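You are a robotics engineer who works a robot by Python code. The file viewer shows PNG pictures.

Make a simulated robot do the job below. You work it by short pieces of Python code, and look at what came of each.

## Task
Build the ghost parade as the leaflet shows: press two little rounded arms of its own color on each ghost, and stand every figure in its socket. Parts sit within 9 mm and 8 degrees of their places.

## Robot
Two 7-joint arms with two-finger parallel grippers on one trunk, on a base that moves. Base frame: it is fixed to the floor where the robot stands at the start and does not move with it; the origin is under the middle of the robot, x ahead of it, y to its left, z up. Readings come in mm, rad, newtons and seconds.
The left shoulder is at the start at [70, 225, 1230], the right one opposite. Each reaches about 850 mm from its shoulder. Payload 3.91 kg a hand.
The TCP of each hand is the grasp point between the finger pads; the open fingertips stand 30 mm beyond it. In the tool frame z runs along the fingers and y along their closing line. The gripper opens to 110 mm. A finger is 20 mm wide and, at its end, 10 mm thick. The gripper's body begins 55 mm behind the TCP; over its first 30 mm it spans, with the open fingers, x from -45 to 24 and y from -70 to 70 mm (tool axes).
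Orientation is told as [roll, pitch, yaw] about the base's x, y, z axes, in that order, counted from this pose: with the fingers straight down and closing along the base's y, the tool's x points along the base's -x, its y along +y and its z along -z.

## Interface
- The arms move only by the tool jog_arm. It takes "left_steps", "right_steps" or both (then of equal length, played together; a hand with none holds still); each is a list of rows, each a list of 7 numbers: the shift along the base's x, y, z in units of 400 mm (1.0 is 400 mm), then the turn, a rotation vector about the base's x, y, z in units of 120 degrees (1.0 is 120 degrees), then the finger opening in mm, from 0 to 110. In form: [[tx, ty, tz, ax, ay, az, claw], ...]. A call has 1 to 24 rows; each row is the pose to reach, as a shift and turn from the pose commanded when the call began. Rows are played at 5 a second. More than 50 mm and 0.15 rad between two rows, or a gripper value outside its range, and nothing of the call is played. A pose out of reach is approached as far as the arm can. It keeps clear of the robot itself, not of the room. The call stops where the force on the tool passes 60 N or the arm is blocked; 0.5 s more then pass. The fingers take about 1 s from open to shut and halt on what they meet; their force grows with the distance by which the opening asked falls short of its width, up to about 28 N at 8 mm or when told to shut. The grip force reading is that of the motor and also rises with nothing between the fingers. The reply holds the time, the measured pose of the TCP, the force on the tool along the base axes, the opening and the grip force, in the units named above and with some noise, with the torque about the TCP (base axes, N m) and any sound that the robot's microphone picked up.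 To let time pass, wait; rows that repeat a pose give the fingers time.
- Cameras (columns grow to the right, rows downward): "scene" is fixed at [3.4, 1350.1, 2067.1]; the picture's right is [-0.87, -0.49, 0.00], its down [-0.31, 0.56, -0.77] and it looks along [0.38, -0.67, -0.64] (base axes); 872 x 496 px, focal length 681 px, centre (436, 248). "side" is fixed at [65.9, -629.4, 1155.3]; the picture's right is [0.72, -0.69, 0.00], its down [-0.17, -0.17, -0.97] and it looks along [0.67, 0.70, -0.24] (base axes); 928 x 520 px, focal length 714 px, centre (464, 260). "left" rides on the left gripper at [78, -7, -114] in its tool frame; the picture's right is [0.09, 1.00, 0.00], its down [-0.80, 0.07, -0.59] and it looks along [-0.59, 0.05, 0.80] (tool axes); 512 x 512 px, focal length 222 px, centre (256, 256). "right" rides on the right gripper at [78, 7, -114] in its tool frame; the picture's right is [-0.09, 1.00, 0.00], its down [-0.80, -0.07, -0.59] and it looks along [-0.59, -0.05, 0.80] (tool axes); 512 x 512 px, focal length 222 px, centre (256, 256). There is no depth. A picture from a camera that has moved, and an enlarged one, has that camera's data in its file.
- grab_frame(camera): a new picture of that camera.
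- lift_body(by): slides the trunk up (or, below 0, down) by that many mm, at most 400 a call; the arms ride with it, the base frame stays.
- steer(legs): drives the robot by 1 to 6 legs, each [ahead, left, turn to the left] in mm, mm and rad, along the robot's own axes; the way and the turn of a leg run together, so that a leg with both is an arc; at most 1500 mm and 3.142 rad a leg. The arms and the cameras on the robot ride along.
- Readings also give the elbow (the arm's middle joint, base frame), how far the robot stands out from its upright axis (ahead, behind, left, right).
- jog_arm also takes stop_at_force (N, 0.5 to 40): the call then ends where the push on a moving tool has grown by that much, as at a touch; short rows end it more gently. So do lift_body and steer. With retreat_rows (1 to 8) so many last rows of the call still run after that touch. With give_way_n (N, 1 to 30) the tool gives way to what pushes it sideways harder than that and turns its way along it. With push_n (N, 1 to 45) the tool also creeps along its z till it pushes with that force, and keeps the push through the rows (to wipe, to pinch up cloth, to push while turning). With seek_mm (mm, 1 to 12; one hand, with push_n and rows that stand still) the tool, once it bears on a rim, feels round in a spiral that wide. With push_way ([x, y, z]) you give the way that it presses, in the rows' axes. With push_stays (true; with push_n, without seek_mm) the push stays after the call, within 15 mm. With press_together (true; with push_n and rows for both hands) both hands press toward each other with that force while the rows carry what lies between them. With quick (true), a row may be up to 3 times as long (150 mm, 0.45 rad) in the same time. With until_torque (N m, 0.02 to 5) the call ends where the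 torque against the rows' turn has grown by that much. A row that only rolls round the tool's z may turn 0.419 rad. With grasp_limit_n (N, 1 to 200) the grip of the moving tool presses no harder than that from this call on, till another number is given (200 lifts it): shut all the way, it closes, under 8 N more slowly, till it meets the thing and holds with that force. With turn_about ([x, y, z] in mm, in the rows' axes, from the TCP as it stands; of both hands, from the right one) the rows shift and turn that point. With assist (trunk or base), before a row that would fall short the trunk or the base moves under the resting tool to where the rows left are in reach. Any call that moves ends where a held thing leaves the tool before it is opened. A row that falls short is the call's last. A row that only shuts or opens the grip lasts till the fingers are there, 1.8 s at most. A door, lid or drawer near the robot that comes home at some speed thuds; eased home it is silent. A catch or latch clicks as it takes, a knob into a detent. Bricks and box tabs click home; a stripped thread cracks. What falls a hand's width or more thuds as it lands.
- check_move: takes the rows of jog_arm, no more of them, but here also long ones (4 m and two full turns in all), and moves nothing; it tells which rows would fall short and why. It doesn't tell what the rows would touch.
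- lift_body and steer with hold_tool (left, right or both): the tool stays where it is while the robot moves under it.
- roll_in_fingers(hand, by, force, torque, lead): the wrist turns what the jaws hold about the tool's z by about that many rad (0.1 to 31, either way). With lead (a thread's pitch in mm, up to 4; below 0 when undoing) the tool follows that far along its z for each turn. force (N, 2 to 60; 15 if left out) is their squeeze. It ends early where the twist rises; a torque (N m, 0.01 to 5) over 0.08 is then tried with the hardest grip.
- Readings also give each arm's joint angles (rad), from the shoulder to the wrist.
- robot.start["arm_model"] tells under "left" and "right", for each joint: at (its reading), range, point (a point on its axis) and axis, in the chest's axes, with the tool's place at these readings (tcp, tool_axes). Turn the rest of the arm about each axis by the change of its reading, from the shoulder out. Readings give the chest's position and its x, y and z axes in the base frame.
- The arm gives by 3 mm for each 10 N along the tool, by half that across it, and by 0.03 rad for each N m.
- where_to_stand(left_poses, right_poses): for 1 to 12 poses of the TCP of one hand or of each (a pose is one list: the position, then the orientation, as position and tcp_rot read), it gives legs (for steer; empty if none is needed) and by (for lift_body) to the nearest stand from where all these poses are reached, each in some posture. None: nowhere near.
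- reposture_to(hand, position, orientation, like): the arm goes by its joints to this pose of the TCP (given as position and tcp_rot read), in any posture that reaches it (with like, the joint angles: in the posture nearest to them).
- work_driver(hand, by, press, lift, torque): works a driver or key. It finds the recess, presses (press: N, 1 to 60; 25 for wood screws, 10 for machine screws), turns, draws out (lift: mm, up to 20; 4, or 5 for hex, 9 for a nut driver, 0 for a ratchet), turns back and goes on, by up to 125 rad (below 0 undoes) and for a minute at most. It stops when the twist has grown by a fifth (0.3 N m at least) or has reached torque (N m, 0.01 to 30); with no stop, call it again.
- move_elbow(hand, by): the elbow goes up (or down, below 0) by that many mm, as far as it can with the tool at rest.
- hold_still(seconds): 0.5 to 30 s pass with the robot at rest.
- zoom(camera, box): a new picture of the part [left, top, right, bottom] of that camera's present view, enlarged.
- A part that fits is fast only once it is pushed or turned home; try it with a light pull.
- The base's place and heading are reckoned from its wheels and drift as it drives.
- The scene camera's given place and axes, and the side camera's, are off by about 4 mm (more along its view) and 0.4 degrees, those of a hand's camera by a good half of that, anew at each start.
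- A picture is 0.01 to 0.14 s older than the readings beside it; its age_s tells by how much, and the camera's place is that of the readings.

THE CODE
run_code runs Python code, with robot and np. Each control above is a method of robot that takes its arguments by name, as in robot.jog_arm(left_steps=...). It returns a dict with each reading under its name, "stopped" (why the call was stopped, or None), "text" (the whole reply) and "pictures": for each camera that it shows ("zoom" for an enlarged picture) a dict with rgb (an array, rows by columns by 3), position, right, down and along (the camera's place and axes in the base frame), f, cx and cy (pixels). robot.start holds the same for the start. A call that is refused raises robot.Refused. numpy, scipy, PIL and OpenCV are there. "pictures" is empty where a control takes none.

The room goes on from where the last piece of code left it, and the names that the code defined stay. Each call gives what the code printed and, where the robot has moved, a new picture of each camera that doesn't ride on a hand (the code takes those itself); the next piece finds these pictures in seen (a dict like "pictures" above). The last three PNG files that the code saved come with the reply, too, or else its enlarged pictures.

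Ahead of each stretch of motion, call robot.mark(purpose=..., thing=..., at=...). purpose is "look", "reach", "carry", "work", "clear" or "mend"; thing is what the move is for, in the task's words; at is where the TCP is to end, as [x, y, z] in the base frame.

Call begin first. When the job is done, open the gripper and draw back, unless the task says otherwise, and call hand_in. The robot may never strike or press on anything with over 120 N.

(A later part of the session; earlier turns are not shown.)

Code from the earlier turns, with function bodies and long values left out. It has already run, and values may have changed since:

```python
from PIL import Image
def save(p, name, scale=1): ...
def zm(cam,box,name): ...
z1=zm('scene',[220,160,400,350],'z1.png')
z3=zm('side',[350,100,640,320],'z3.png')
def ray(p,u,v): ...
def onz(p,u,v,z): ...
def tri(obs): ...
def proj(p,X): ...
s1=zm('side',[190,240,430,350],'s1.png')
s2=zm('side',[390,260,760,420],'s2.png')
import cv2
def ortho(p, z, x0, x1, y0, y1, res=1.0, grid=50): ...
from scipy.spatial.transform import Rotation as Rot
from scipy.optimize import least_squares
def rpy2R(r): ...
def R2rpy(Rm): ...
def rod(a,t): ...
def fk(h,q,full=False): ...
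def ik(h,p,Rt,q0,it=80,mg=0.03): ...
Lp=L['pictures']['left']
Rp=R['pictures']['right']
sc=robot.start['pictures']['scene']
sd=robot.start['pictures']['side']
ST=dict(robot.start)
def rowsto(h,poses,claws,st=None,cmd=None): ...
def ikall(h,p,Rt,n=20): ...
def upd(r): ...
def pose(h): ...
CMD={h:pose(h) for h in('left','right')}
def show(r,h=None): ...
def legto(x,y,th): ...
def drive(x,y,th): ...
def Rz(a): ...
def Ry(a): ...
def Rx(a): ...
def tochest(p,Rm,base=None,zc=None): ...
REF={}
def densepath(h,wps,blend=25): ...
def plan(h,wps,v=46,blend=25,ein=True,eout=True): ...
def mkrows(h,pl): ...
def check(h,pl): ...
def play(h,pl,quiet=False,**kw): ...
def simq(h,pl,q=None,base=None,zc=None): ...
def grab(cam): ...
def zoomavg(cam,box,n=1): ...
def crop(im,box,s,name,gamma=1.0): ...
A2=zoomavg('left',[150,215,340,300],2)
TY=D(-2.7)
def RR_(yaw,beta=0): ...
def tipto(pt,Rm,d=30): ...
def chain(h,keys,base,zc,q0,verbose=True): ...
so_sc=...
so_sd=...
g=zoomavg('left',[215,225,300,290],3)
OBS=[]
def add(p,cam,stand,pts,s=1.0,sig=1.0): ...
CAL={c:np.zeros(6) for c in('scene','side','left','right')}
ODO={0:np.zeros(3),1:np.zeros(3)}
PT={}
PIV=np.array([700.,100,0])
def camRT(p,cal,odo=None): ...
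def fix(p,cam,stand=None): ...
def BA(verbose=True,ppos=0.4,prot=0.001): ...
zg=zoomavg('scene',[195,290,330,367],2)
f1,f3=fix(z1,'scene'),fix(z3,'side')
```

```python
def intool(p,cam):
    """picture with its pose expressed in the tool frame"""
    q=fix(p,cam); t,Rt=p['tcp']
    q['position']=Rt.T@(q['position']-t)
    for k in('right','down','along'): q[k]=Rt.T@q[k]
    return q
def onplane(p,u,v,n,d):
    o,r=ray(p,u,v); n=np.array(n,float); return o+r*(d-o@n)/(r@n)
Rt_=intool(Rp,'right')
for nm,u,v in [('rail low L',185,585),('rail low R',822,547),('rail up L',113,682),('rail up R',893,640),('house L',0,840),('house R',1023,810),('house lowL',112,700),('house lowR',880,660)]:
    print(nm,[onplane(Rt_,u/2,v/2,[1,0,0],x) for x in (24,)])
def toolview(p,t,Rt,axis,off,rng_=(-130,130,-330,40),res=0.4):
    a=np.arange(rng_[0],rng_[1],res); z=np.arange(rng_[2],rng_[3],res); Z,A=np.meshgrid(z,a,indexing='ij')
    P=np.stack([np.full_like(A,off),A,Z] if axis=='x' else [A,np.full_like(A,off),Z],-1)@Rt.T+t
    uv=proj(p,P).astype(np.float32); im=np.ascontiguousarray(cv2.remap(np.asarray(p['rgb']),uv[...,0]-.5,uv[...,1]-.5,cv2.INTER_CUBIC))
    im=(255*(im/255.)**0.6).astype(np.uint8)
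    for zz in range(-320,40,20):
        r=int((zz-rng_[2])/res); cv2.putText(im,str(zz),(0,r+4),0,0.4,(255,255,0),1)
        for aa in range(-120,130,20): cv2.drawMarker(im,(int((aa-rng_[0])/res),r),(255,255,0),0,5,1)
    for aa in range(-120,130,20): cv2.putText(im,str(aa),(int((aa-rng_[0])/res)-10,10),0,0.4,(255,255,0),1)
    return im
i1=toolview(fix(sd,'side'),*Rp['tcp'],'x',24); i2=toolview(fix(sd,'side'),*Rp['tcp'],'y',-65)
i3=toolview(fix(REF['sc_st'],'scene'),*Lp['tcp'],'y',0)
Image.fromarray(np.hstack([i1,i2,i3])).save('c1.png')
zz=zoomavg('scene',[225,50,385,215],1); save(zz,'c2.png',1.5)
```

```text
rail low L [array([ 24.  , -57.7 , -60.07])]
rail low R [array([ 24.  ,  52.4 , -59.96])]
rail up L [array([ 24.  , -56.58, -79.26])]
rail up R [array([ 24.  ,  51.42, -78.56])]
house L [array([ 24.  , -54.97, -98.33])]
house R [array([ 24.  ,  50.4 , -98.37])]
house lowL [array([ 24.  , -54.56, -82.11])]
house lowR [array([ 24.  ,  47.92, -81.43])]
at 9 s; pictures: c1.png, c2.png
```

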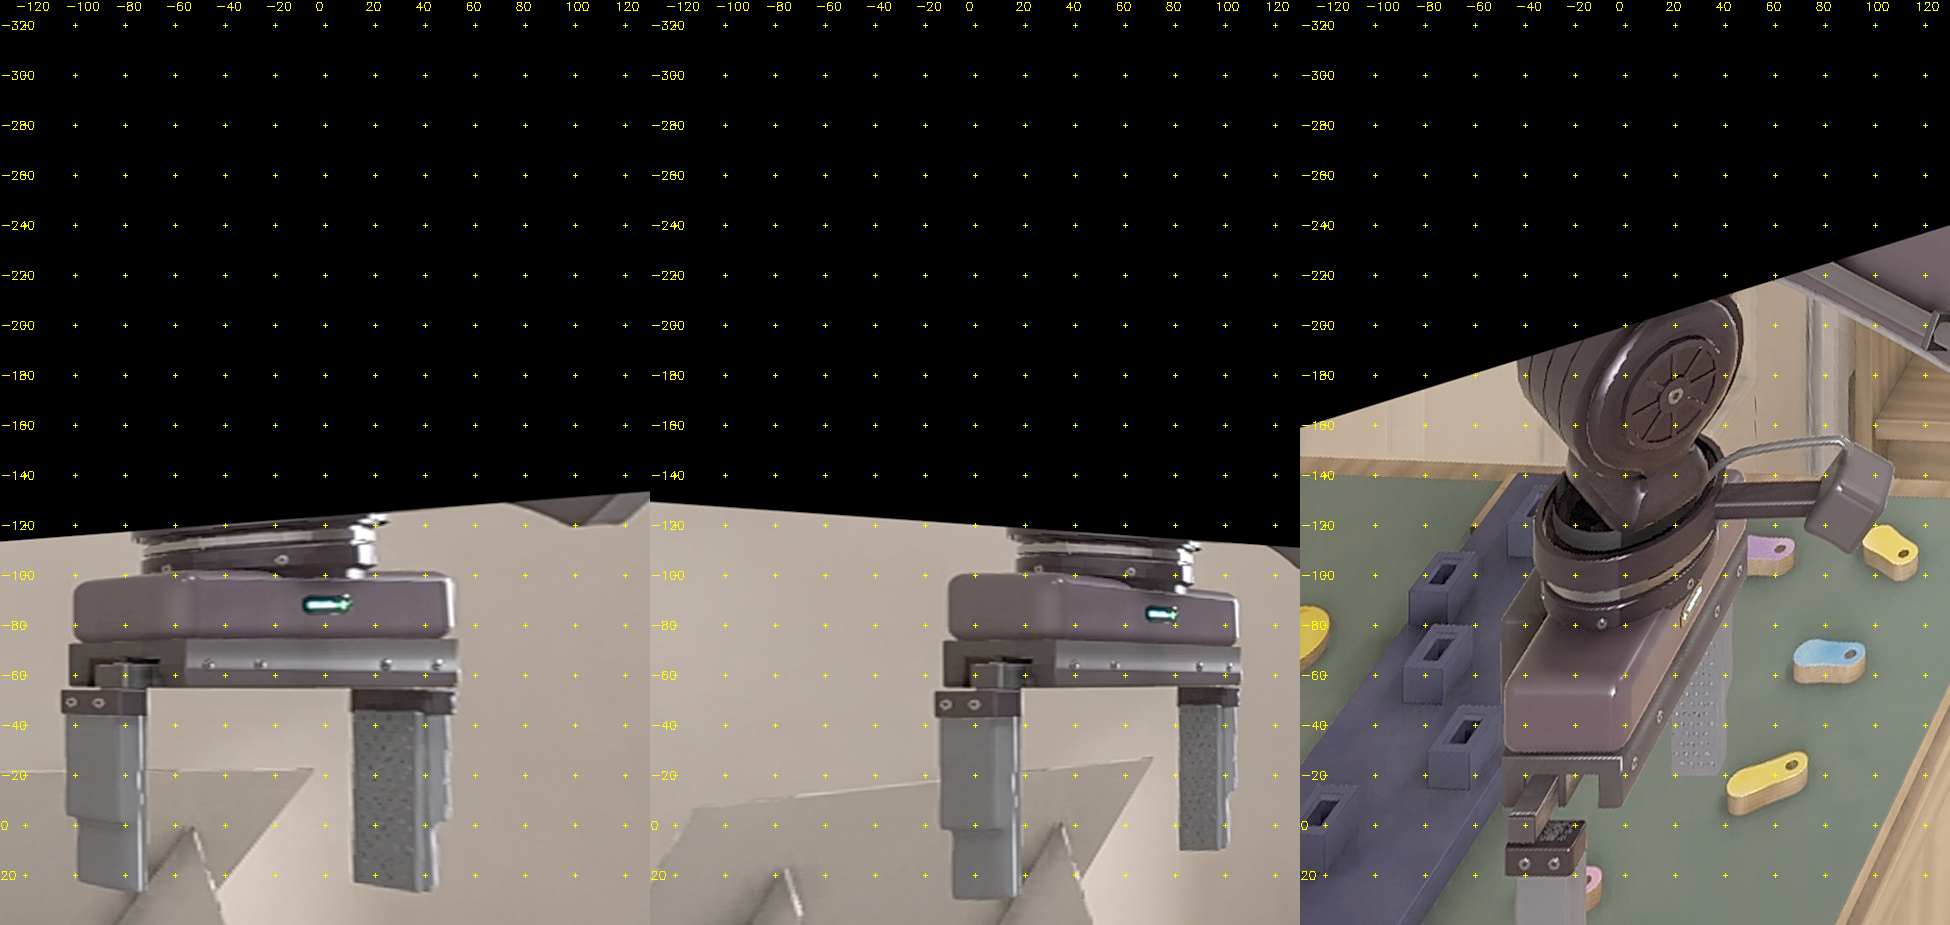

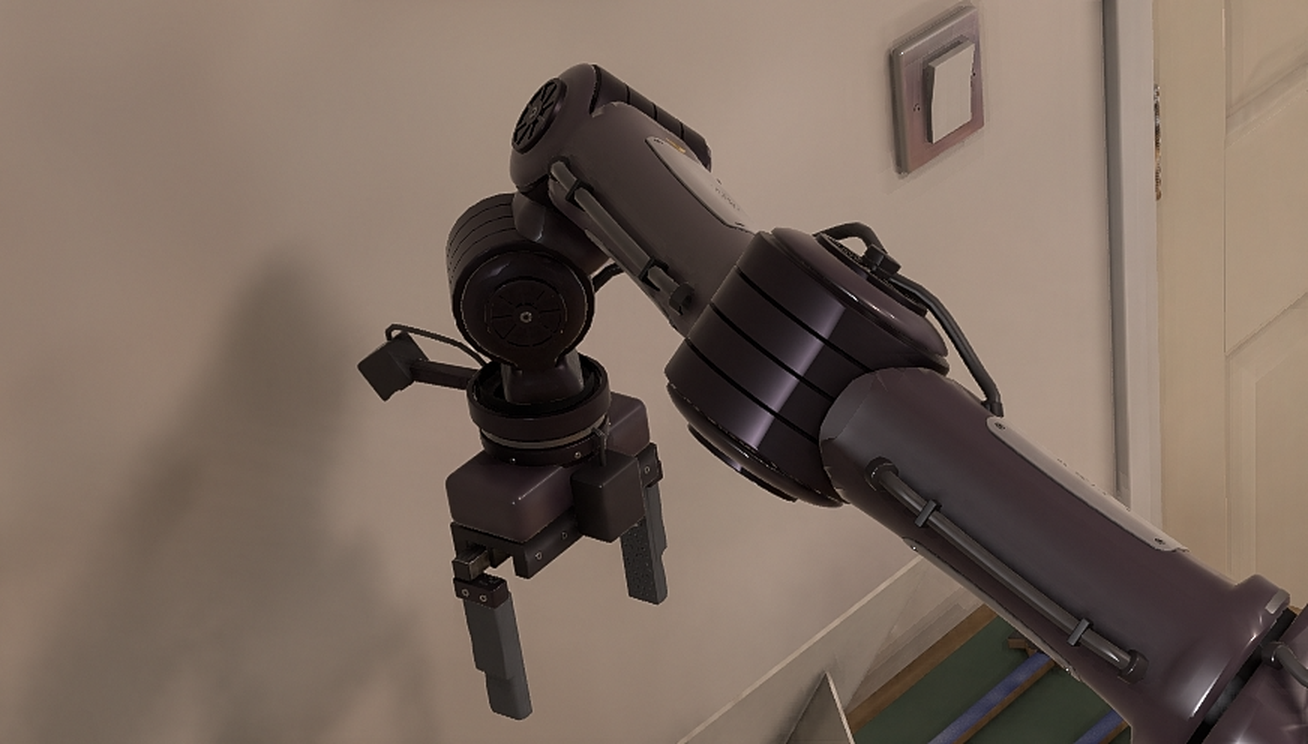

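```python
def vcheck(h,keys,base=None,zc=None):
    C=np.array(ST['chest axes']).T; c=np.array(ST['chest position'])
    poses=[]; Rprev=CMD[h][1]
    for k in keys:
        p,Rm=k[1],k[2]
        if base is not None:
            p,Rm=tochest(p,Rm,base,zc); p=C@p+c; Rm=C@Rm
        poses.append((p,Rm))
    try:
        r=robot.check_move(**{h+'_steps':rowsto(h,poses,[40]*len(poses),cmd=CMD[h])})
    except robot.Refused as e: return 'REFUSED '+str(e)
    return r[h+' hand would fall short'] if h+' hand would fall short' in r else r['text']
def K(nm,pt,yaw,beta=0): Rm=RR_(yaw,beta); return (nm,tipto(pt,Rm),Rm)
b=35
seq1=[K('pre',[800,-130,1000],-30,0),K('moon',[924,-95,806],-92.7,b),K('up',[890,-80,950],-80,b-20),K('moonS',[846,26,925],-2.7,b-90)]
seq1b=[K('pre',[700,-130,1000],90,0),K('pre',[800,-130,1000],180,0),K('moon',[924,-95,806],-92.7,b)]
seq1c=[K('pre',[800,-130,1000],87,0),K('moon',[924,-95,806],87.3,-b),K('up',[890,-80,950],100,-b+20),K('moonS',[846,26,925],177.3,90-b),
   K('pre',[800,-130,1000],120,0),K('bat',[1009,-95,806],87.3,-b),K('up',[940,-120,950],100,-b+20),K('batS',[836,-177,925],177.3,90-b)]
for base,zc in (([222,-130,0.85],1310),([222,-130,0.85],1230),([222,-60,0.85],1230),([222,-60,0.85],1310)):
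    print(base,zc)
    for s in (seq1,seq1b,seq1c): print('   ',vcheck('right',s,base,zc))
chain('right',seq1c,[222,-130,0.85],1310,ST['right_joint angles']);
chain('right',seq1,[222,-130,0.85],1310,ST['right_joint angles']);
```

```text
[222, -130, 0.85] 1310
    row 1, 2, 3, 4 (row 1: joint 5, 7 at its end (1 is at the shoulder); short by 233.0 mm and 0.96 rad; another posture of the arm reaches the last pose; with assist the robot looks for a place from which the rows are in reach)
    row 1, 2 (row 1: joint 3, 5 at its end (1 is at the shoulder); short by 28.0 mm and 0.07 rad; another posture of the arm reaches the last pose; with assist the robot looks for a place from which the rows are in reach)
    every row is in reach
[222, -130, 0.85] 1230
    row 1, 2, 3, 4 (row 1: joint 5, 7 at its end (1 is at the shoulder); short by 214.0 mm and 0.96 rad; another posture of the arm reaches the last pose; with assist the robot looks for a place from which the rows are in reach)
    row 1, 2, 3 (row 1: joint 3, 5 at its end (1 is at the shoulder); short by 59.0 mm and 0.157 rad; another posture of the arm reaches the last pose; with assist the robot looks for a place from which the rows are in reach)
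    row 1, 2, 5, 6 (row 1: joint 3, 5 at its end (1 is at the shoulder); short by 72.0 mm and 0.14 rad; another posture of the arm reaches the last pose; with assist the robot looks for a place from which the rows are in reach)
[222, -60, 0.85] 1230
    row 1, 2, 3, 4 (row 1: joint 5, 7 at its end (1 is at the shoulder); short by 251.0 mm and 0.942 rad; another posture of the arm reaches the last pose; with assist the robot looks for a place from which the rows are in reach)
    row 1, 2, 3 (row 1: joint 3, 5 at its end (1 is at the shoulder); short by 131.0 mm and 0.279 rad; another posture of the arm reaches the last pose; with assist the robot looks for a place from which the rows are in reach)
    row 1, 2, 5, 6 (row 1: joint 3, 5 at its end (1 is at the shoulder); short by 153.0 mm and 0.262 rad; another posture of the arm reaches the last pose; with assist the robot looks for a place from which the rows are in reach)
[222, -60, 0.85] 1310
    row 1, 2, 3, 4 (row 1: joint 5, 7 at its end (1 is at the shoulder); short by 272.0 mm and 0.96 rad; another posture of the arm reaches the last pose; with assist the robot looks for a place from which the rows are in reach)
    row 1, 2, 3 (row 1: joint 3, 5 at its end (1 is at the shoulder); short by 123.0 mm and 0.244 rad; another posture of the arm reaches the last pose; with assist the robot looks for a place from which the rows are in reach)
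    row 1, 2, 5 (row 1: joint 3, 5 at its end (1 is at the shoulder); short by 132.0 mm and 0.227 rad; another posture of the arm reaches the last pose; with assist the robot looks for a place from which the rows are in reach)
pre        e=0.001 worst=0.001 [ 2.36  1.48 -2.46  1.91 -1.46  0.03  1.3 ] elbow [ 689. -391. 1327.] j5 [ 798. -129. 1295.]
moon       e=0.000 worst=0.001 [ 1.38  1.2  -2.47  1.14  0.09  0.55  1.32] elbow [ 723. -319. 1273.] j5 [ 879. -248. 1044.]
up         e=0.000 worst=0.001 [ 2.13  1.29 -2.55  1.51 -0.94  0.34  0.91] elbow [ 713. -345. 1347.] j5 [ 881. -143. 1235.]
moonS      e=0.000 worst=0.000 [ 1.73  0.41 -2.56  1.73 -1.29 -0.74  0.83] elbow [ 707.  -87. 1339.] j5 [ 642.   73. 1111.]
pre        e=0.001 worst=0.001 [ 2.36  1.48 -2.46  1.91 -1.46  0.03  0.73] elbow [ 689. -391. 1327.] j5 [ 798. -129. 1295.]
bat        e=0.001 worst=0.001 [ 1.03  0.95 -2.12  0.5   0.07  0.89  1.36] elbow [ 719. -261. 1205.] j5 [ 945. -235. 1032.]
up         e=0.000 worst=0.001 [ 2.07  1.25 -2.56  1.28 -0.94  0.48  0.76] elbow [ 718. -334. 1346.] j5 [ 925. -173. 1233.]
batS       e=0.000 worst=0.001 [ 1.26  1.59 -2.35  2.17  0.63 -1.23 -1.4 ] elbow [ 668. -419. 1294.] j5 [ 639. -238. 1075.]
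pre        e=0.212 worst=0.212 [ 2.49  1.62 -2.56  1.78 -1.46  0.03  2.99] elbow [ 673. -413. 1297.] j5 [ 836. -180. 1280.]
moon       e=0.271 worst=0.271 [ 2.96  2.56 -2.56  1.22 -1.16 -0.29  2.99] elbow [ 554. -359. 1067.] j5 [ 831. -323. 1011.]
up         e=0.500 worst=0.500 [ 2.96  2.45 -2.56  1.51 -1.34 -0.54  2.99] elbow [ 574. -373. 1086.] j5 [ 844. -284. 1113.]
moonS      e=0.626 worst=0.720 [ 2.62  2.56 -2.56  2.29 -0.86 -1.1   1.7 ] elbow [ 502. -419. 1090.] j5 [ 687. -222. 1182.]
at 9 s; pictures: scene, side
```

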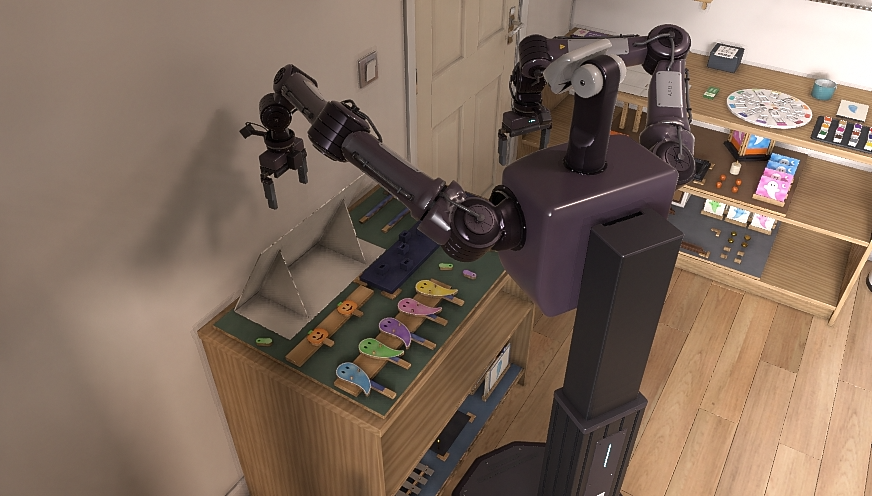

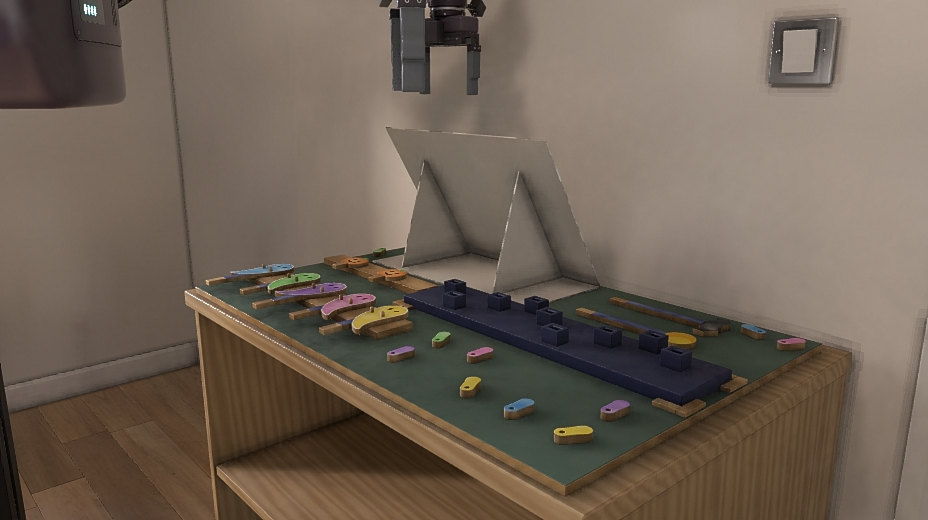

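```python
b=38
sA=[K('pre',[800,-100,950],80,0),K('moon',[924,-95,806],87.3,-b),K('up',[890,-80,950],100,-b+20),K('moonS',[846,26,925],177.3,90-b),
   K('pre',[800,-130,950],120,0),K('bat',[1009,-95,806],87.3,-b),K('up',[940,-120,950],100,-b+20),K('batS',[836,-177,925],177.3,90-b),
   K('pinkA',[680,-14,803],177),K('pinkG',[673,242,860],112),K('pinkG',[673,242,823],112),K('mid',[720,-250,900],40),K('mid',[850,-300,900],0),K('pinkB',[1010,-278,803],-28)]
sB=[K('mid',[850,-300,900],0),K('pinkB',[1010,-278,803],-28),K('mid',[850,-310,900],0),K('mid',[700,-200,900],30),K('pinkG',[674,280,823],62),K('mid',[700,-200,900],62),K('mid',[900,-310,900],67),K('blueB',[1026,-231,860],67),K('blueB',[1026,-231,803],67)]
for base,zc in (([225,-130,0.85],1310),([225,-130,0.95],1310),([225,-170,0.9],1310),([225,-170,0.9],1270)):
    print(base,zc)
    for s in (sA,sB): print('   ',vcheck('right',s,base,zc))
chain('right',sA+sB[2:],[225,-150,0.9],1310,ST['right_joint angles']);
```

```text
[225, -130, 0.85] 1310
    every row is in reach
    row 1, 2 (row 1: joint 3, 5 at its end (1 is at the shoulder); short by 230.0 mm and 0.367 rad; another posture of the arm reaches the last pose; with assist the robot looks for a place from which the rows are in reach)
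[225, -130, 0.95] 1310
    every row is in reach
    row 1, 2, 3, 4, 5 (row 1: joint 3, 5 at its end (1 is at the shoulder); short by 316.0 mm and 0.524 rad; another posture of the arm reaches the last pose; with assist the robot looks for a place from which the rows are in reach)
[225, -170, 0.9] 1310
    every row is in reach
    row 1, 2, 5 (row 1: joint 3, 5 at its end (1 is at the shoulder); short by 214.0 mm and 0.367 rad; another posture of the arm reaches the last pose; with assist the robot looks for a place from which the rows are in reach)
[225, -170, 0.9] 1270
    every row is in reach
    row 1, 2 (row 1: joint 3, 5 at its end (1 is at the shoulder); short by 235.0 mm and 0.419 rad; another posture of the arm reaches the last pose; with assist the robot looks for a place from which the rows are in reach)
pre        e=0.000 worst=0.000 [ 2.07  1.38 -2.37  1.86 -1.26  0.01  1.52] elbow [ 719. -360. 1332.] j5 [ 800. -100. 1245.]
moon       e=0.000 worst=0.001 [ 1.34  1.24 -2.47  1.15  0.21  0.54  1.37] elbow [ 730. -326. 1271.] j5 [ 878. -262. 1035.]
up         e=0.001 worst=0.001 [ 2.16  1.39 -2.54  1.53 -0.95  0.32  0.89] elbow [ 716. -365. 1333.] j5 [ 885. -158. 1231.]
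moonS      e=0.000 worst=0.000 [ 1.76  0.46 -2.56  1.74 -1.26 -0.68  0.79] elbow [ 713.  -97. 1346.] j5 [ 649.   69. 1123.]
pre        e=0.000 worst=0.000 [ 2.24  1.49 -2.5   1.89 -1.31 -0.04  0.75] elbow [ 704. -388. 1319.] j5 [ 803. -131. 1245.]
bat        e=0.001 worst=0.001 [ 0.97  1.01 -2.09  0.53  0.2   0.87  1.45] elbow [ 725. -276. 1204.] j5 [ 944. -252. 1022.]
up         e=0.001 worst=0.001 [ 2.11  1.35 -2.56  1.3  -0.95  0.47  0.74] elbow [ 721. -354. 1336.] j5 [ 929. -188. 1231.]
batS       e=0.000 worst=0.001 [ 1.28  1.68 -2.24  2.21  0.2  -1.24 -1.08] elbow [ 671. -434. 1303.] j5 [ 661. -232. 1102.]
pinkA      e=0.000 worst=0.001 [ 1.42  0.94 -2.14  1.8  -0.91 -0.23  0.18] elbow [ 746. -232. 1272.] j5 [ 697.  -12. 1096.]
pinkG      e=0.000 worst=0.000 [ 1.37  0.19 -1.81  0.88 -1.23  0.03  1.23] elbow [ 659.  -28. 1248.] j5 [ 671.  242. 1155.]
pinkG      e=0.000 worst=0.000 [ 1.31  0.14 -1.85  0.76 -1.17  0.04  1.18] elbow [ 644.  -20. 1228.] j5 [ 670.  242. 1118.]
mid        e=0.000 worst=0.001 [ 1.17  1.93 -1.75  2.17 -1.03 -0.18  1.95] elbow [ 622. -475. 1341.] j5 [ 732. -256. 1194.]
mid        e=0.000 worst=0.000 [ 1.24  1.81 -1.72  1.67 -1.1   0.03  2.33] elbow [ 648. -456. 1324.] j5 [ 848. -298. 1195.]
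pinkB      e=0.001 worst=0.001 [ 1.04  0.94 -1.99  0.28 -0.91  0.66  2.6 ] elbow [ 730. -250. 1208.] j5 [ 986. -239. 1082.]
mid        e=0.000 worst=0.001 [ 0.98  1.83 -1.54  1.68 -1.02  0.08  2.35] elbow [ 650. -453. 1342.] j5 [ 846. -306. 1195.]
mid        e=0.000 worst=0.000 [ 0.96  1.78 -1.53  2.23 -1.05 -0.22  2.33] elbow [ 658. -445. 1336.] j5 [ 716. -205. 1193.]
pinkG      e=0.001 worst=0.001 [ 1.26 -0.2  -2.12  0.2  -1.15  0.39  1.96] elbow [ 557.   30. 1212.] j5 [ 645.  282. 1112.]
mid        e=0.000 worst=0.001 [ 0.81  1.79 -1.4   2.23 -1.02 -0.21  1.79] elbow [ 661. -441. 1344.] j5 [ 715. -204. 1193.]
mid        e=0.000 worst=0.000 [ 0.79  1.71 -1.33  1.45 -1.06  0.16  1.1 ] elbow [ 675. -428. 1329.] j5 [ 892. -301. 1194.]
blueB      e=0.001 worst=0.001 [ 1.21  0.88 -2.02  0.22 -1.11  0.63  0.85] elbow [ 737. -220. 1231.] j5 [1007. -191. 1141.]
blueB      e=0.001 worst=0.001 [ 1.06  0.8  -2.33  0.17 -0.69  0.9   1.28] elbow [ 723. -214. 1191.] j5 [ 981. -193. 1070.]
at 9 s; pictures: scene, side
```

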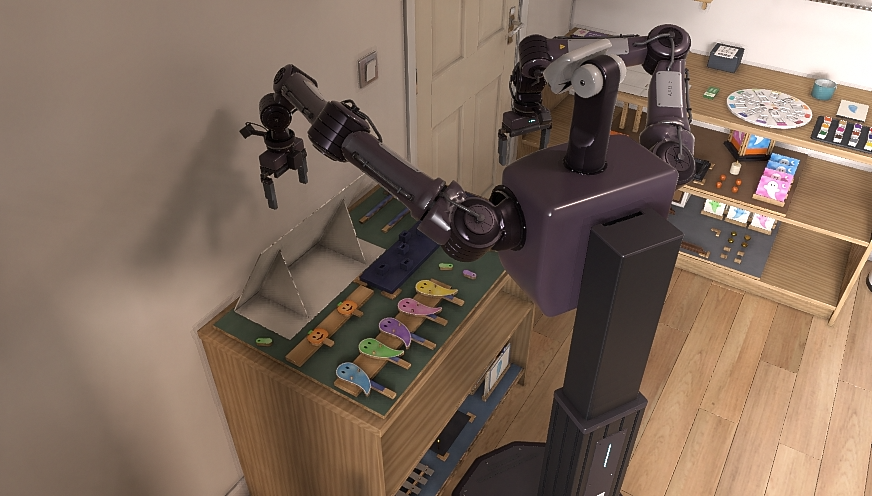

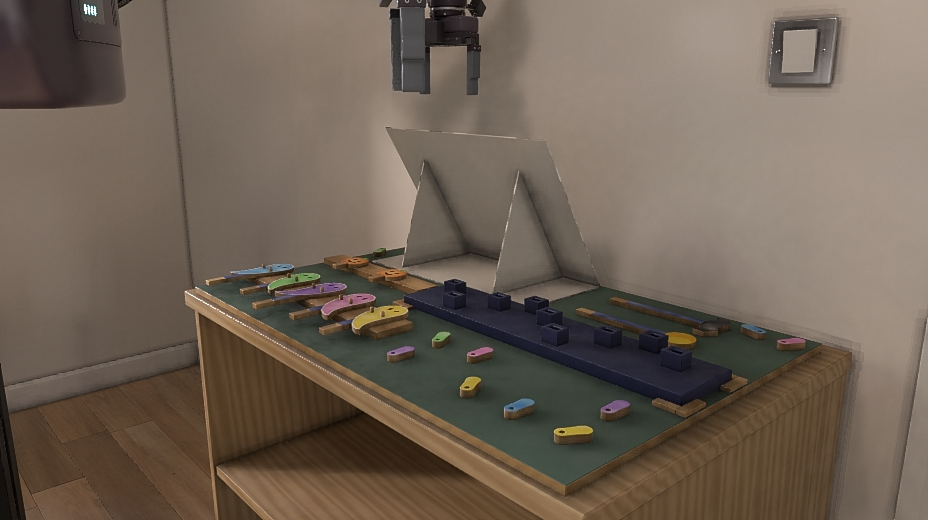

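```python
pL=np.array([775,350,1185.]); RL=RR_(-45)
robot.mark(purpose='clear',thing='leaflet',at=[float(x) for x in pL])
pl=plan('left',[(pL,RL,70)])
print(check('left',pl))
r=play('left',pl)
B1=grab('left'); B2=grab('right')
B2z=zoomavg('right',[256,100,512,300],2)
robot.mark(purpose='reach',thing='moon',at=[620,160,1175])
r=drive(225,-130,0.92)
B3=grab('right'); save(B3,'a.png',2)
```

```text
every row is in reach
t=13.9 stopped=None
 left: p=[773.5, 354.0, 1184.8] rot=[-0.003, -0.003, -0.783] F=[0.6, -0.4, -0.1] M=[0.04, -0.01, 0.0] open=73.8 grip=0.2
   q=[2.663, 0.998, -2.471, 1.951, -1.47, 0.503, 2.119] elbow=[634.7, 615.7, 1457.1]
  EXTRA: ["left joints allow a turn about the tool's z of: [5.061, -0.873]"]
t=18.2 stopped=None
 left: p=[220.1, 417.0, 1185.1] rot=[-0.003, 0.0, 0.732] F=[-0.2, -0.3, 0.4] M=[0.0, -0.03, -0.02] open=70.0 grip=0.2
   q=[2.662, 0.997, -2.471, 1.948, -1.47, 0.506, 2.11] elbow=[-47.8, 289.9, 1455.1]
 right: p=[621.1, 155.7, 1175.1] rot=[-0.001, 0.003, 0.918] F=[-0.6, 0.4, -0.2] M=[-0.02, 0.0, -0.04] open=110.2 grip=0.1
   q=[2.176, 0.602, -1.916, 1.833, -1.461, 0.476, 2.74] elbow=[704.8, -126.8, 1454.4]
  EXTRA: ['cut short: leg 1']
[228.2, -121.5, 0.919] [229.4, -119.2, 1310.3] [512.0, 265.0, 553.0, 450.0]
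at 18 s; pictures: scene, side, a.png
```

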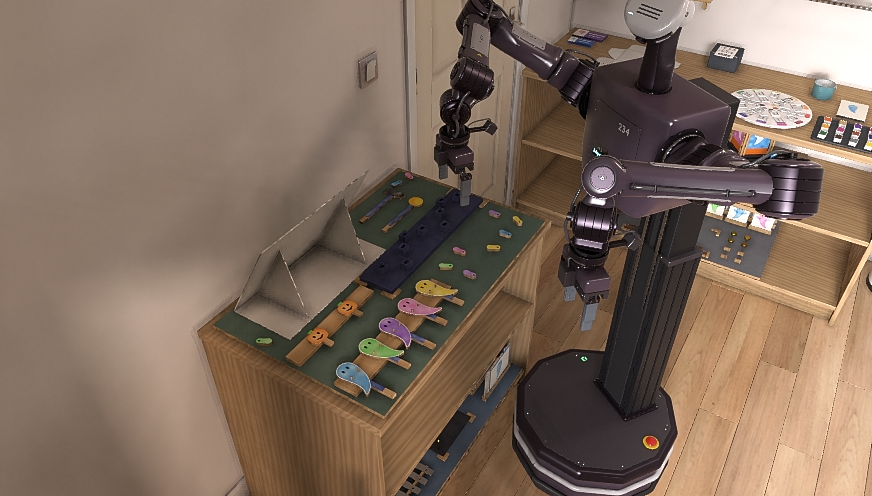

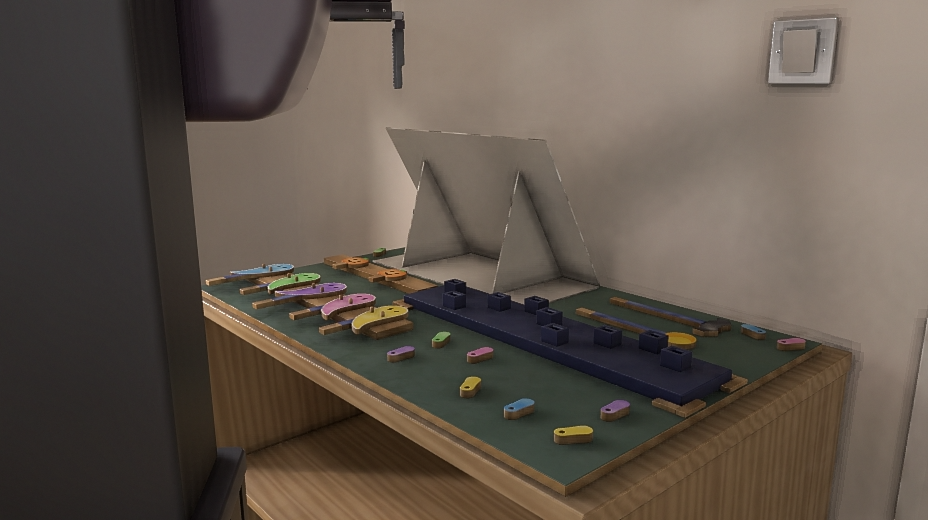

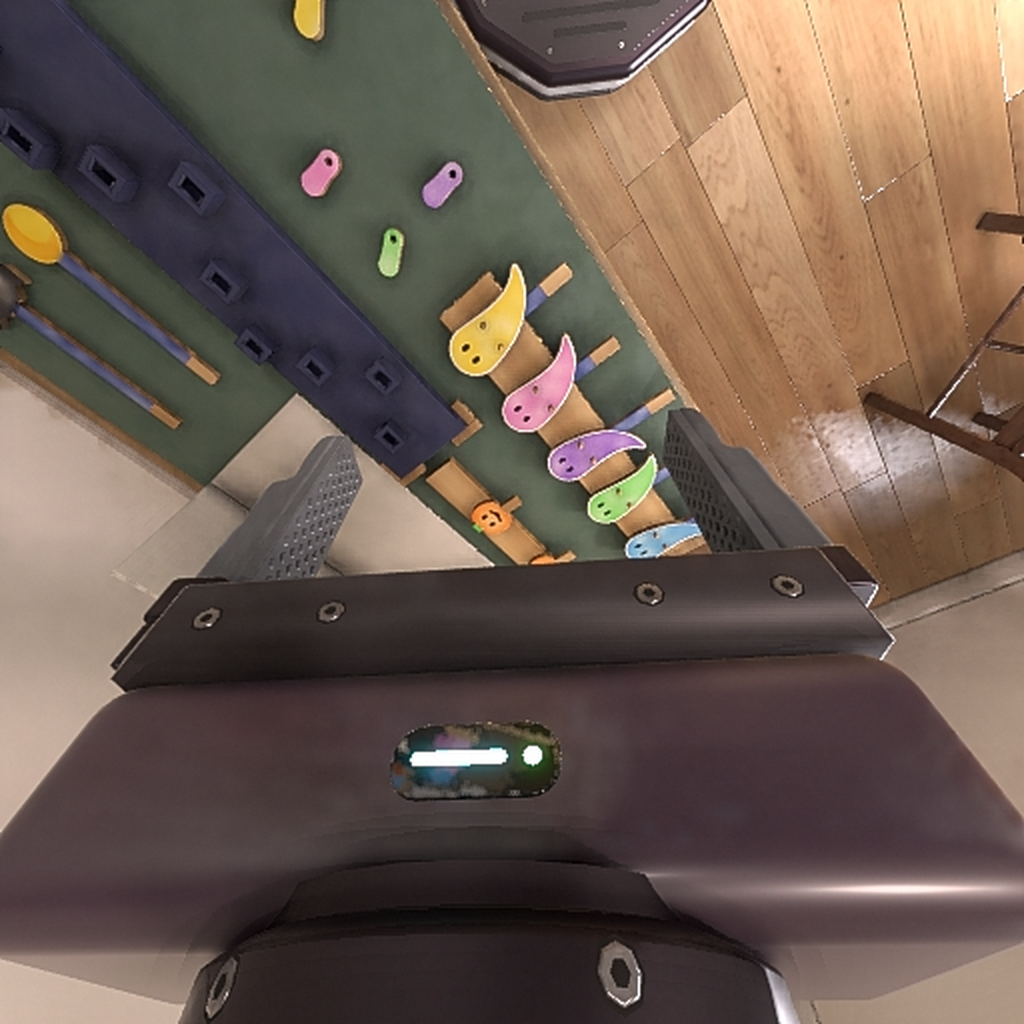

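```python
class View:
    """all pictures of one camera at one resting pose"""
    def __init__(s,cam,stand,n=4):
        s.cam=cam; s.stand=stand; s.poses=[]; s.tiles=[]
        for i in range(n): p=robot.grab_frame(camera=cam)['pictures'][cam]; s._acc(p)
        s.p=dict(p); s._mean(); s.clock=ST['clock']
        s.p['tcp']=pose(cam) if cam in CMD else None
    def _acc(s,p): s.poses.append(np.r_[p['position'],p['right'],p['down'],p['along']])
    def _mean(s):
        m=np.mean(s.poses,0); s.p.update(position=m[:3],right=m[3:6],down=m[6:9],along=m[9:])
    def cal(s,world=True): return fix(s.p,s.cam,s.stand if world else None)
    def tile(s,X,rad,n=1,world=True):
        q=s.cal(world); uv=proj(q,X); d=(np.array(X)-q['position'])@q['along']
        H,W=s.p['rgb'].shape[:2]
        hw=max(rad*q['f']/d*1.25,min(H,W)/12); hw=min(hw,min(H,W)/2)
        u=np.clip(uv[0],hw,W-hw); v=np.clip(uv[1],hw,H-hw)
        ps=[robot.zoom(camera=s.cam,box=[float(u-hw),float(v-hw),float(u+hw),float(v+hw)])['pictures']['zoom'] for i in range(n)]
        for p in ps: s._acc(p)
        s._mean()
        t=dict(rgb=np.mean([np.asarray(p['rgb'],float) for p in ps],0).round().astype(np.uint8),f=ps[0]['f'],cx=ps[0]['cx'],cy=ps[0]['cy'])
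        s.tiles.append(t); return t
    def tcal(s,t,world=True):
        q=s.cal(world); q.update(t); return q
    def patch(s,X,rad,res=0.1,ex=(0,-1,0),ey=(-1,0,0),n=1,t=None,world=True):
        """rectified patch on the plane through X; ex = picture right, ey = picture down"""
        t=t or s.tile(X,rad,n,world); q=s.tcal(t,world)
        a=(np.arange(int(2*rad/res))+0.5)*res-rad; A,B=np.meshgrid(a,a)
        P=np.array(X,float)+A[...,None]*np.array(ex,float)+B[...,None]*np.array(ey,float)
        uv=proj(q,P).astype(np.float32)
        im=cv2.remap(t['rgb'],uv[...,0]-.5,uv[...,1]-.5,cv2.INTER_CUBIC)
        return np.ascontiguousarray(im),P
    def obs(s,name,X,sig=0.15):
        uv=proj(s.cal(),X)
        OBS[:]=[o for o in OBS if not(o[0] is s.p and o[3]==name)]
        OBS.append((s.p,s.cam,s.stand,name,float(uv[0]),float(uv[1]),sig))
def blob(im,P,res,kind,search=9):
    f=cv2.GaussianBlur(im.astype(np.float32),(0,0),0.25/res); n=im.shape[0]
    g=f.max(2); r=2.6/res
    k=np.zeros((int(5*r)|1,)*2,np.float32); c=k.shape[0]//2; yy,xx=np.mgrid[:k.shape[0],:k.shape[0]]; rr=np.hypot(yy-c,xx-c)
    k[rr<r]=-1/(rr<r).sum(); ring=(rr>1.75*r)&(rr<2.2*r); k[ring]=1/ring.sum()
    sc_=cv2.filter2D(np.log(g+15),-1,k); yy,xx=np.mgrid[:n,:n]; sc_[np.hypot(yy-n/2,xx-n/2)>search/res]=-9
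    y0,x0=np.unravel_index(sc_.argmax(),sc_.shape)
    for it in range(2):
        rr=np.hypot(yy-y0,xx-x0)*res; bg=np.median(f[(rr>4.8)&(rr<5.8)],0)
        d=np.linalg.norm(f-bg,axis=2); th=0.5*np.percentile(d[rr<2.5],60 if kind=='eye' else 25)
        m=((d>th)&(rr<5.5)).astype(np.uint8); nl,lab=cv2.connectedComponents(m); l=lab[int(y0),int(x0)]
        if l==0: return None,0
        cs,_=cv2.findContours((lab==l).astype(np.uint8),cv2.RETR_EXTERNAL,cv2.CHAIN_APPROX_NONE)
        m=np.zeros((n,n),np.uint8); cv2.drawContours(m,cs,-1,1,-1); m=m>0
        y0,x0=yy[m].mean(),xx[m].mean()
    cv2.drawContours(im,cs,-1,(255,0,0),1)
    return P[m].mean(0),m.sum()*res*res
def sheet(ims,name,cols=6,labels=None):
    h=max(i.shape[0] for i in ims); w=max(i.shape[1] for i in ims); rows=(len(ims)+cols-1)//cols
    S=np.zeros((rows*(h+2),min(cols,len(ims))*(w+2),3),np.uint8)
    for i,im in enumerate(ims):
        r,c=divmod(i,cols); S[r*(h+2):r*(h+2)+im.shape[0],c*(w+2):c*(w+2)+im.shape[1]]=im
        if labels: cv2.putText(S,labels[i],(c*(w+2)+3,r*(h+2)+13),0,0.45,(255,255,255),1)
    Image.fromarray(S).save(name)
def measure(V,names,name='m.png',search=7,sig=0.15,res=0.12,keep=True):
    ims=[];lab=[];out={}
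    for k in names:
        kind='eye' if k[-2:] in('eL','eR') else 'hole'
        im,P=V.patch(PT[k],14,res)
        X,a=blob(im,P,res,kind,search); ims.append(im)
        ok=X is not None and 22<a<50
        lab.append(f'{k} {a:.0f}'+('' if ok else ' BAD'))
        if ok:
            out[k]=X
            if keep: V.obs(k,X,sig)
    sheet(ims,name,7,lab)
    print(V.cam,{k:(v-PT[k])[:2].round(1).tolist() for k,v in out.items()}); return out
ODO[2]=ODO[1].copy(); STAND=2
V1=View('right',2)
measure(V1,['yeL','yeR','pieL','pieR','pueL','pueR','geL','geR','beL','beR','pinkA','purpleA','greenA','yellowA'],'m1.png',7.5)
Vs=View('scene',0,1); Vd=View('side',0,1)
measure(Vs,['yeL','yeR','pieL','pieR','pueL','pueR','geL','geR','beL','beR','pinkA','purpleA','greenA','yellowA','blueA','yellowB','purpleB','blueB','pinkB'],'m2.png',3,0.1)
measure(Vd,['yeL','yeR','pieL','pieR','pueL','pueR','geL','geR','beL','beR','pinkA','purpleA','greenA','yellowA','blueA','yellowB','purpleB','blueB','pinkB'],'m3.png',3,0.1)
print('chair',onz(B3,870/2,400/2,0),onz(B3,985/2,222/2,0),onz(B3,1023/2,470/2,400))
```

```text
right {'yeL': [4.1, 0.1], 'yeR': [4.5, -0.4], 'pieL': [4.4, 0.9], 'pieR': [4.3, 0.6], 'pueL': [4.3, 2.2], 'pueR': [4.4, 1.9], 'geL': [4.6, 3.7], 'geR': [4.6, 3.1], 'beL': [4.9, 4.1], 'beR': [4.7, 4.1], 'pinkA': [4.5, -2.1], 'purpleA': [3.2, -1.0], 'greenA': [4.4, -1.2]}
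scene {'yeL': [-0.5, 0.2], 'yeR': [-0.1, -0.2], 'pieL': [-0.4, 0.3], 'pieR': [-0.4, 0.2], 'pueL': [-0.4, -0.0], 'pueR': [-0.4, 0.1], 'geL': [-0.2, 0.3], 'geR': [-0.2, -0.0], 'beL': [-0.0, 0.1], 'beR': [-0.1, -0.3], 'pinkA': [0.1, -0.6], 'purpleA': [-0.7, 0.1], 'greenA': [-0.1, 0.0], 'yellowA': [0.0, 0.1], 'blueA': [-0.5, -0.3], 'yellowB': [-0.1, 0.0], 'purpleB': [-0.9, -0.8], 'blueB': [-0.1, 0.0], 'pinkB': [-0.4, 0.2]}
side {'yeL': [-0.2, 0.2], 'yeR': [0.1, -0.3], 'pieL': [-0.5, -0.6], 'pieR': [-0.6, -0.8], 'pueL': [0.1, 0.6], 'pueR': [-0.1, 0.1], 'geL': [0.7, 1.4], 'geR': [0.2, 0.5], 'beL': [-0.0, -0.9], 'beR': [0.6, 0.5], 'pinkA': [0.4, -0.1], 'purpleA': [-0.2, 0.6], 'greenA': [0.1, 0.1], 'yellowA': [0.3, -0.1], 'blueA': [-0.1, -0.2], 'yellowB': [0.2, -0.1], 'purpleB': [-0.1, 0.2], 'blueB': [0.0, -0.5], 'pinkB': [-0.8, -0.8]}
chair [ 122.1  1218.25    0.  ] [-230.33  926.86    0.  ] [  54.12 1289.94  400.  ]
at 18 s; pictures: m1.png, m2.png, m3.png
```

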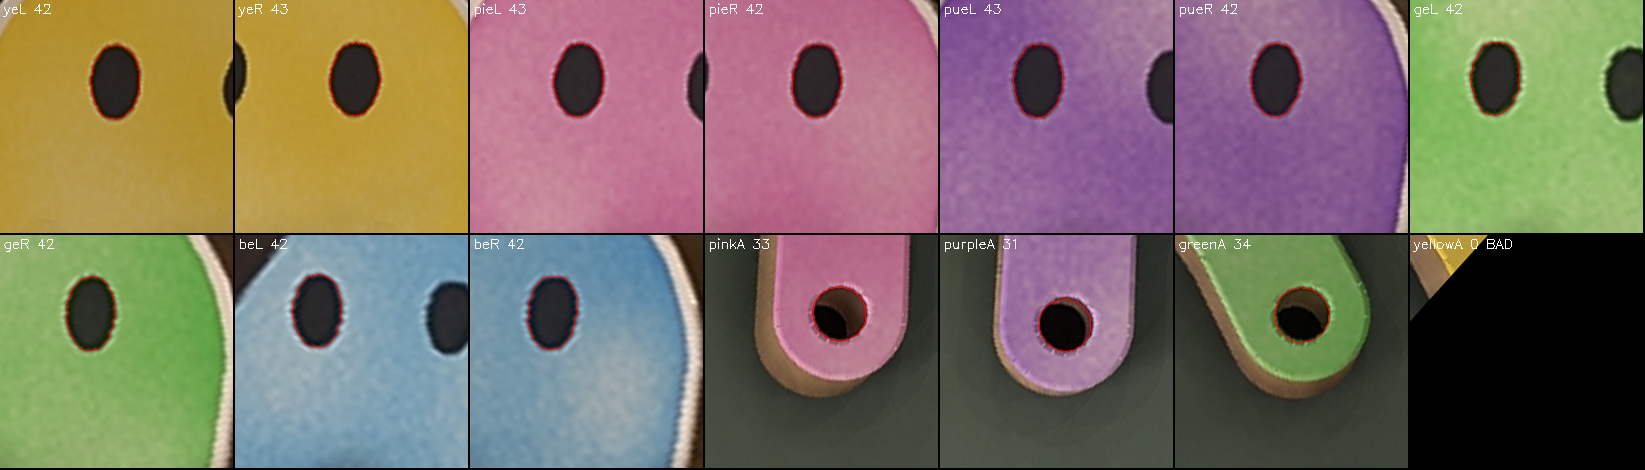

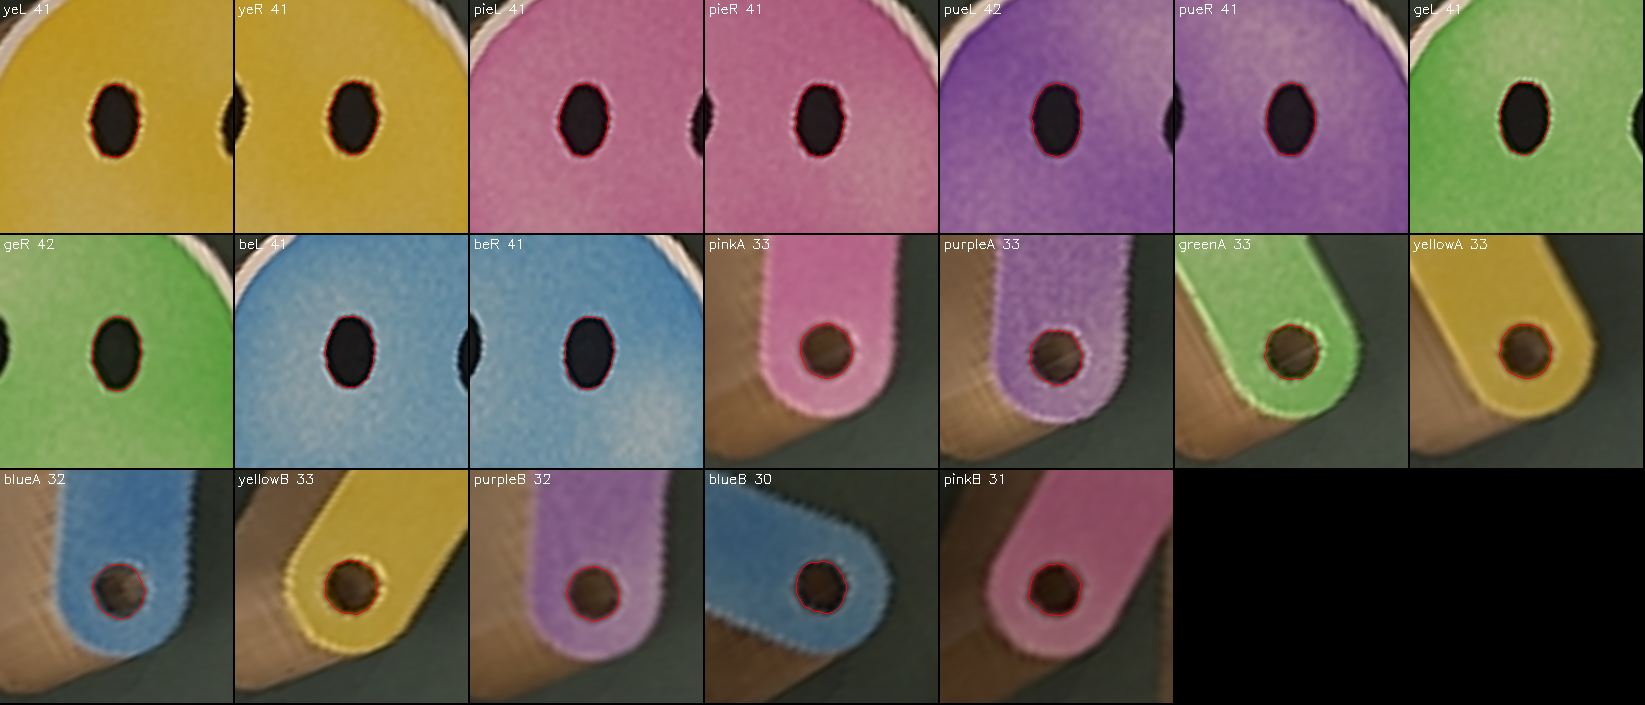

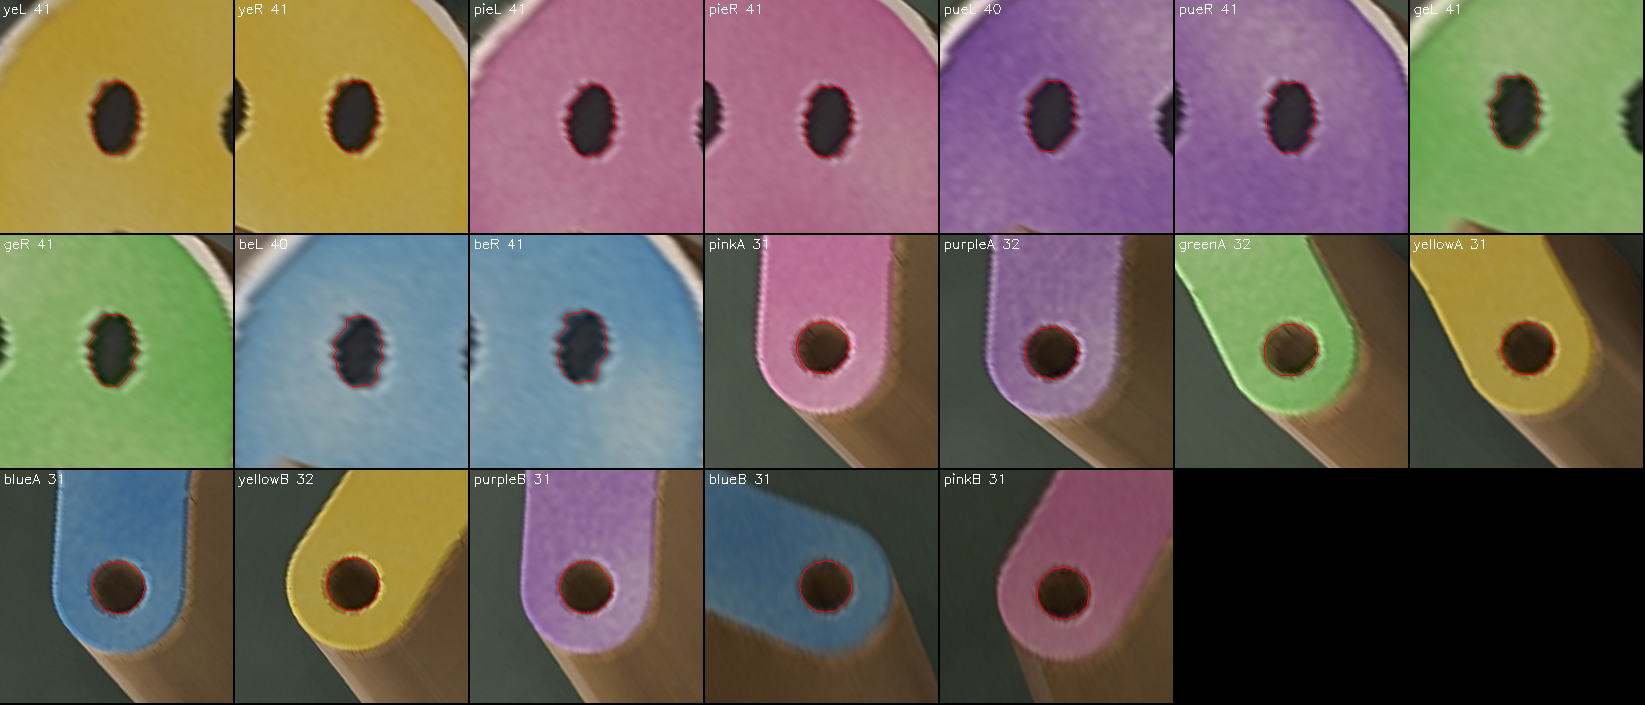

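```python
auto={(o[1],o[3]) for o in OBS if o[0] is Vs.p or o[0] is Vd.p}
OBS[:]=[o for o in OBS if not((o[1],o[3]) in auto and o[0] is not Vs.p and o[0] is not Vd.p)]
BA()
PT['Sgreen']=PT['Spurple']+(PT['Spurple']-PT['Syellow'])
ex=Rz(TY)@np.array([0,-1.,0]); ey=Rz(TY)@np.array([-1.,0,0])
SN=['Spink','Spk1','Sblue','Smoon','Syellow','Spk2','Spurple','Sbat','Sgreen']
def gam(im,g=0.5,k=1.6): return np.clip(255*(im/255.)**g*k-60,0,255).astype(np.uint8)
ims=[];lab=[]
for V in (V1,Vs,Vd):
    for k in SN:
        im,P=V.patch(PT[k],20,0.2,ex,ey,n=2); im=gam(im)
        cv2.drawMarker(im,(100,100),(255,255,0),0,8,1); ims.append(im); lab.append(k)
sheet(ims,'m1.png',9,lab)
print(np.array(V1.poses).std(0).round(4).tolist())
```

```text
scene [ 0.3  -2.98 -0.96] [0.22 0.09 0.1 ] +- [3.56 3.7  5.11] [0.12 0.12 0.17]
side [-4.29  2.86 -0.54] [0.11 0.08 0.2 ] +- [3.09 2.99 3.57] [0.16 0.15 0.16]
left [ 1.57 -0.63 -0.16] [0.05 0.07 0.33] +- [1.95 1.9  2.28] [0.19 0.17 0.16]
right [-1.79  1.66  1.68] [-0.01  0.42 -0.21] +- [2.02 1.96 2.3 ] [0.16 0.19 0.16]
odo 1 [3.02 3.59] 0.35
odo 2 [0.19 1.66] -0.01
rms 0.47 worst [('right', 'pieL', np.float64(1.8)), ('right', 'pieR', np.float64(1.7)), ('right', 'yellowA', np.float64(1.3)), ('left', 'yellowA', np.float64(1.1)), ('scene', 'gtL', np.float64(1.0))]
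[0.0, 0.0, 0.0, 0.0, 0.0, 0.0, 0.0, 0.0, 0.0, 0.0, 0.0, 0.0]
at 18 s; pictures: m1.png
```

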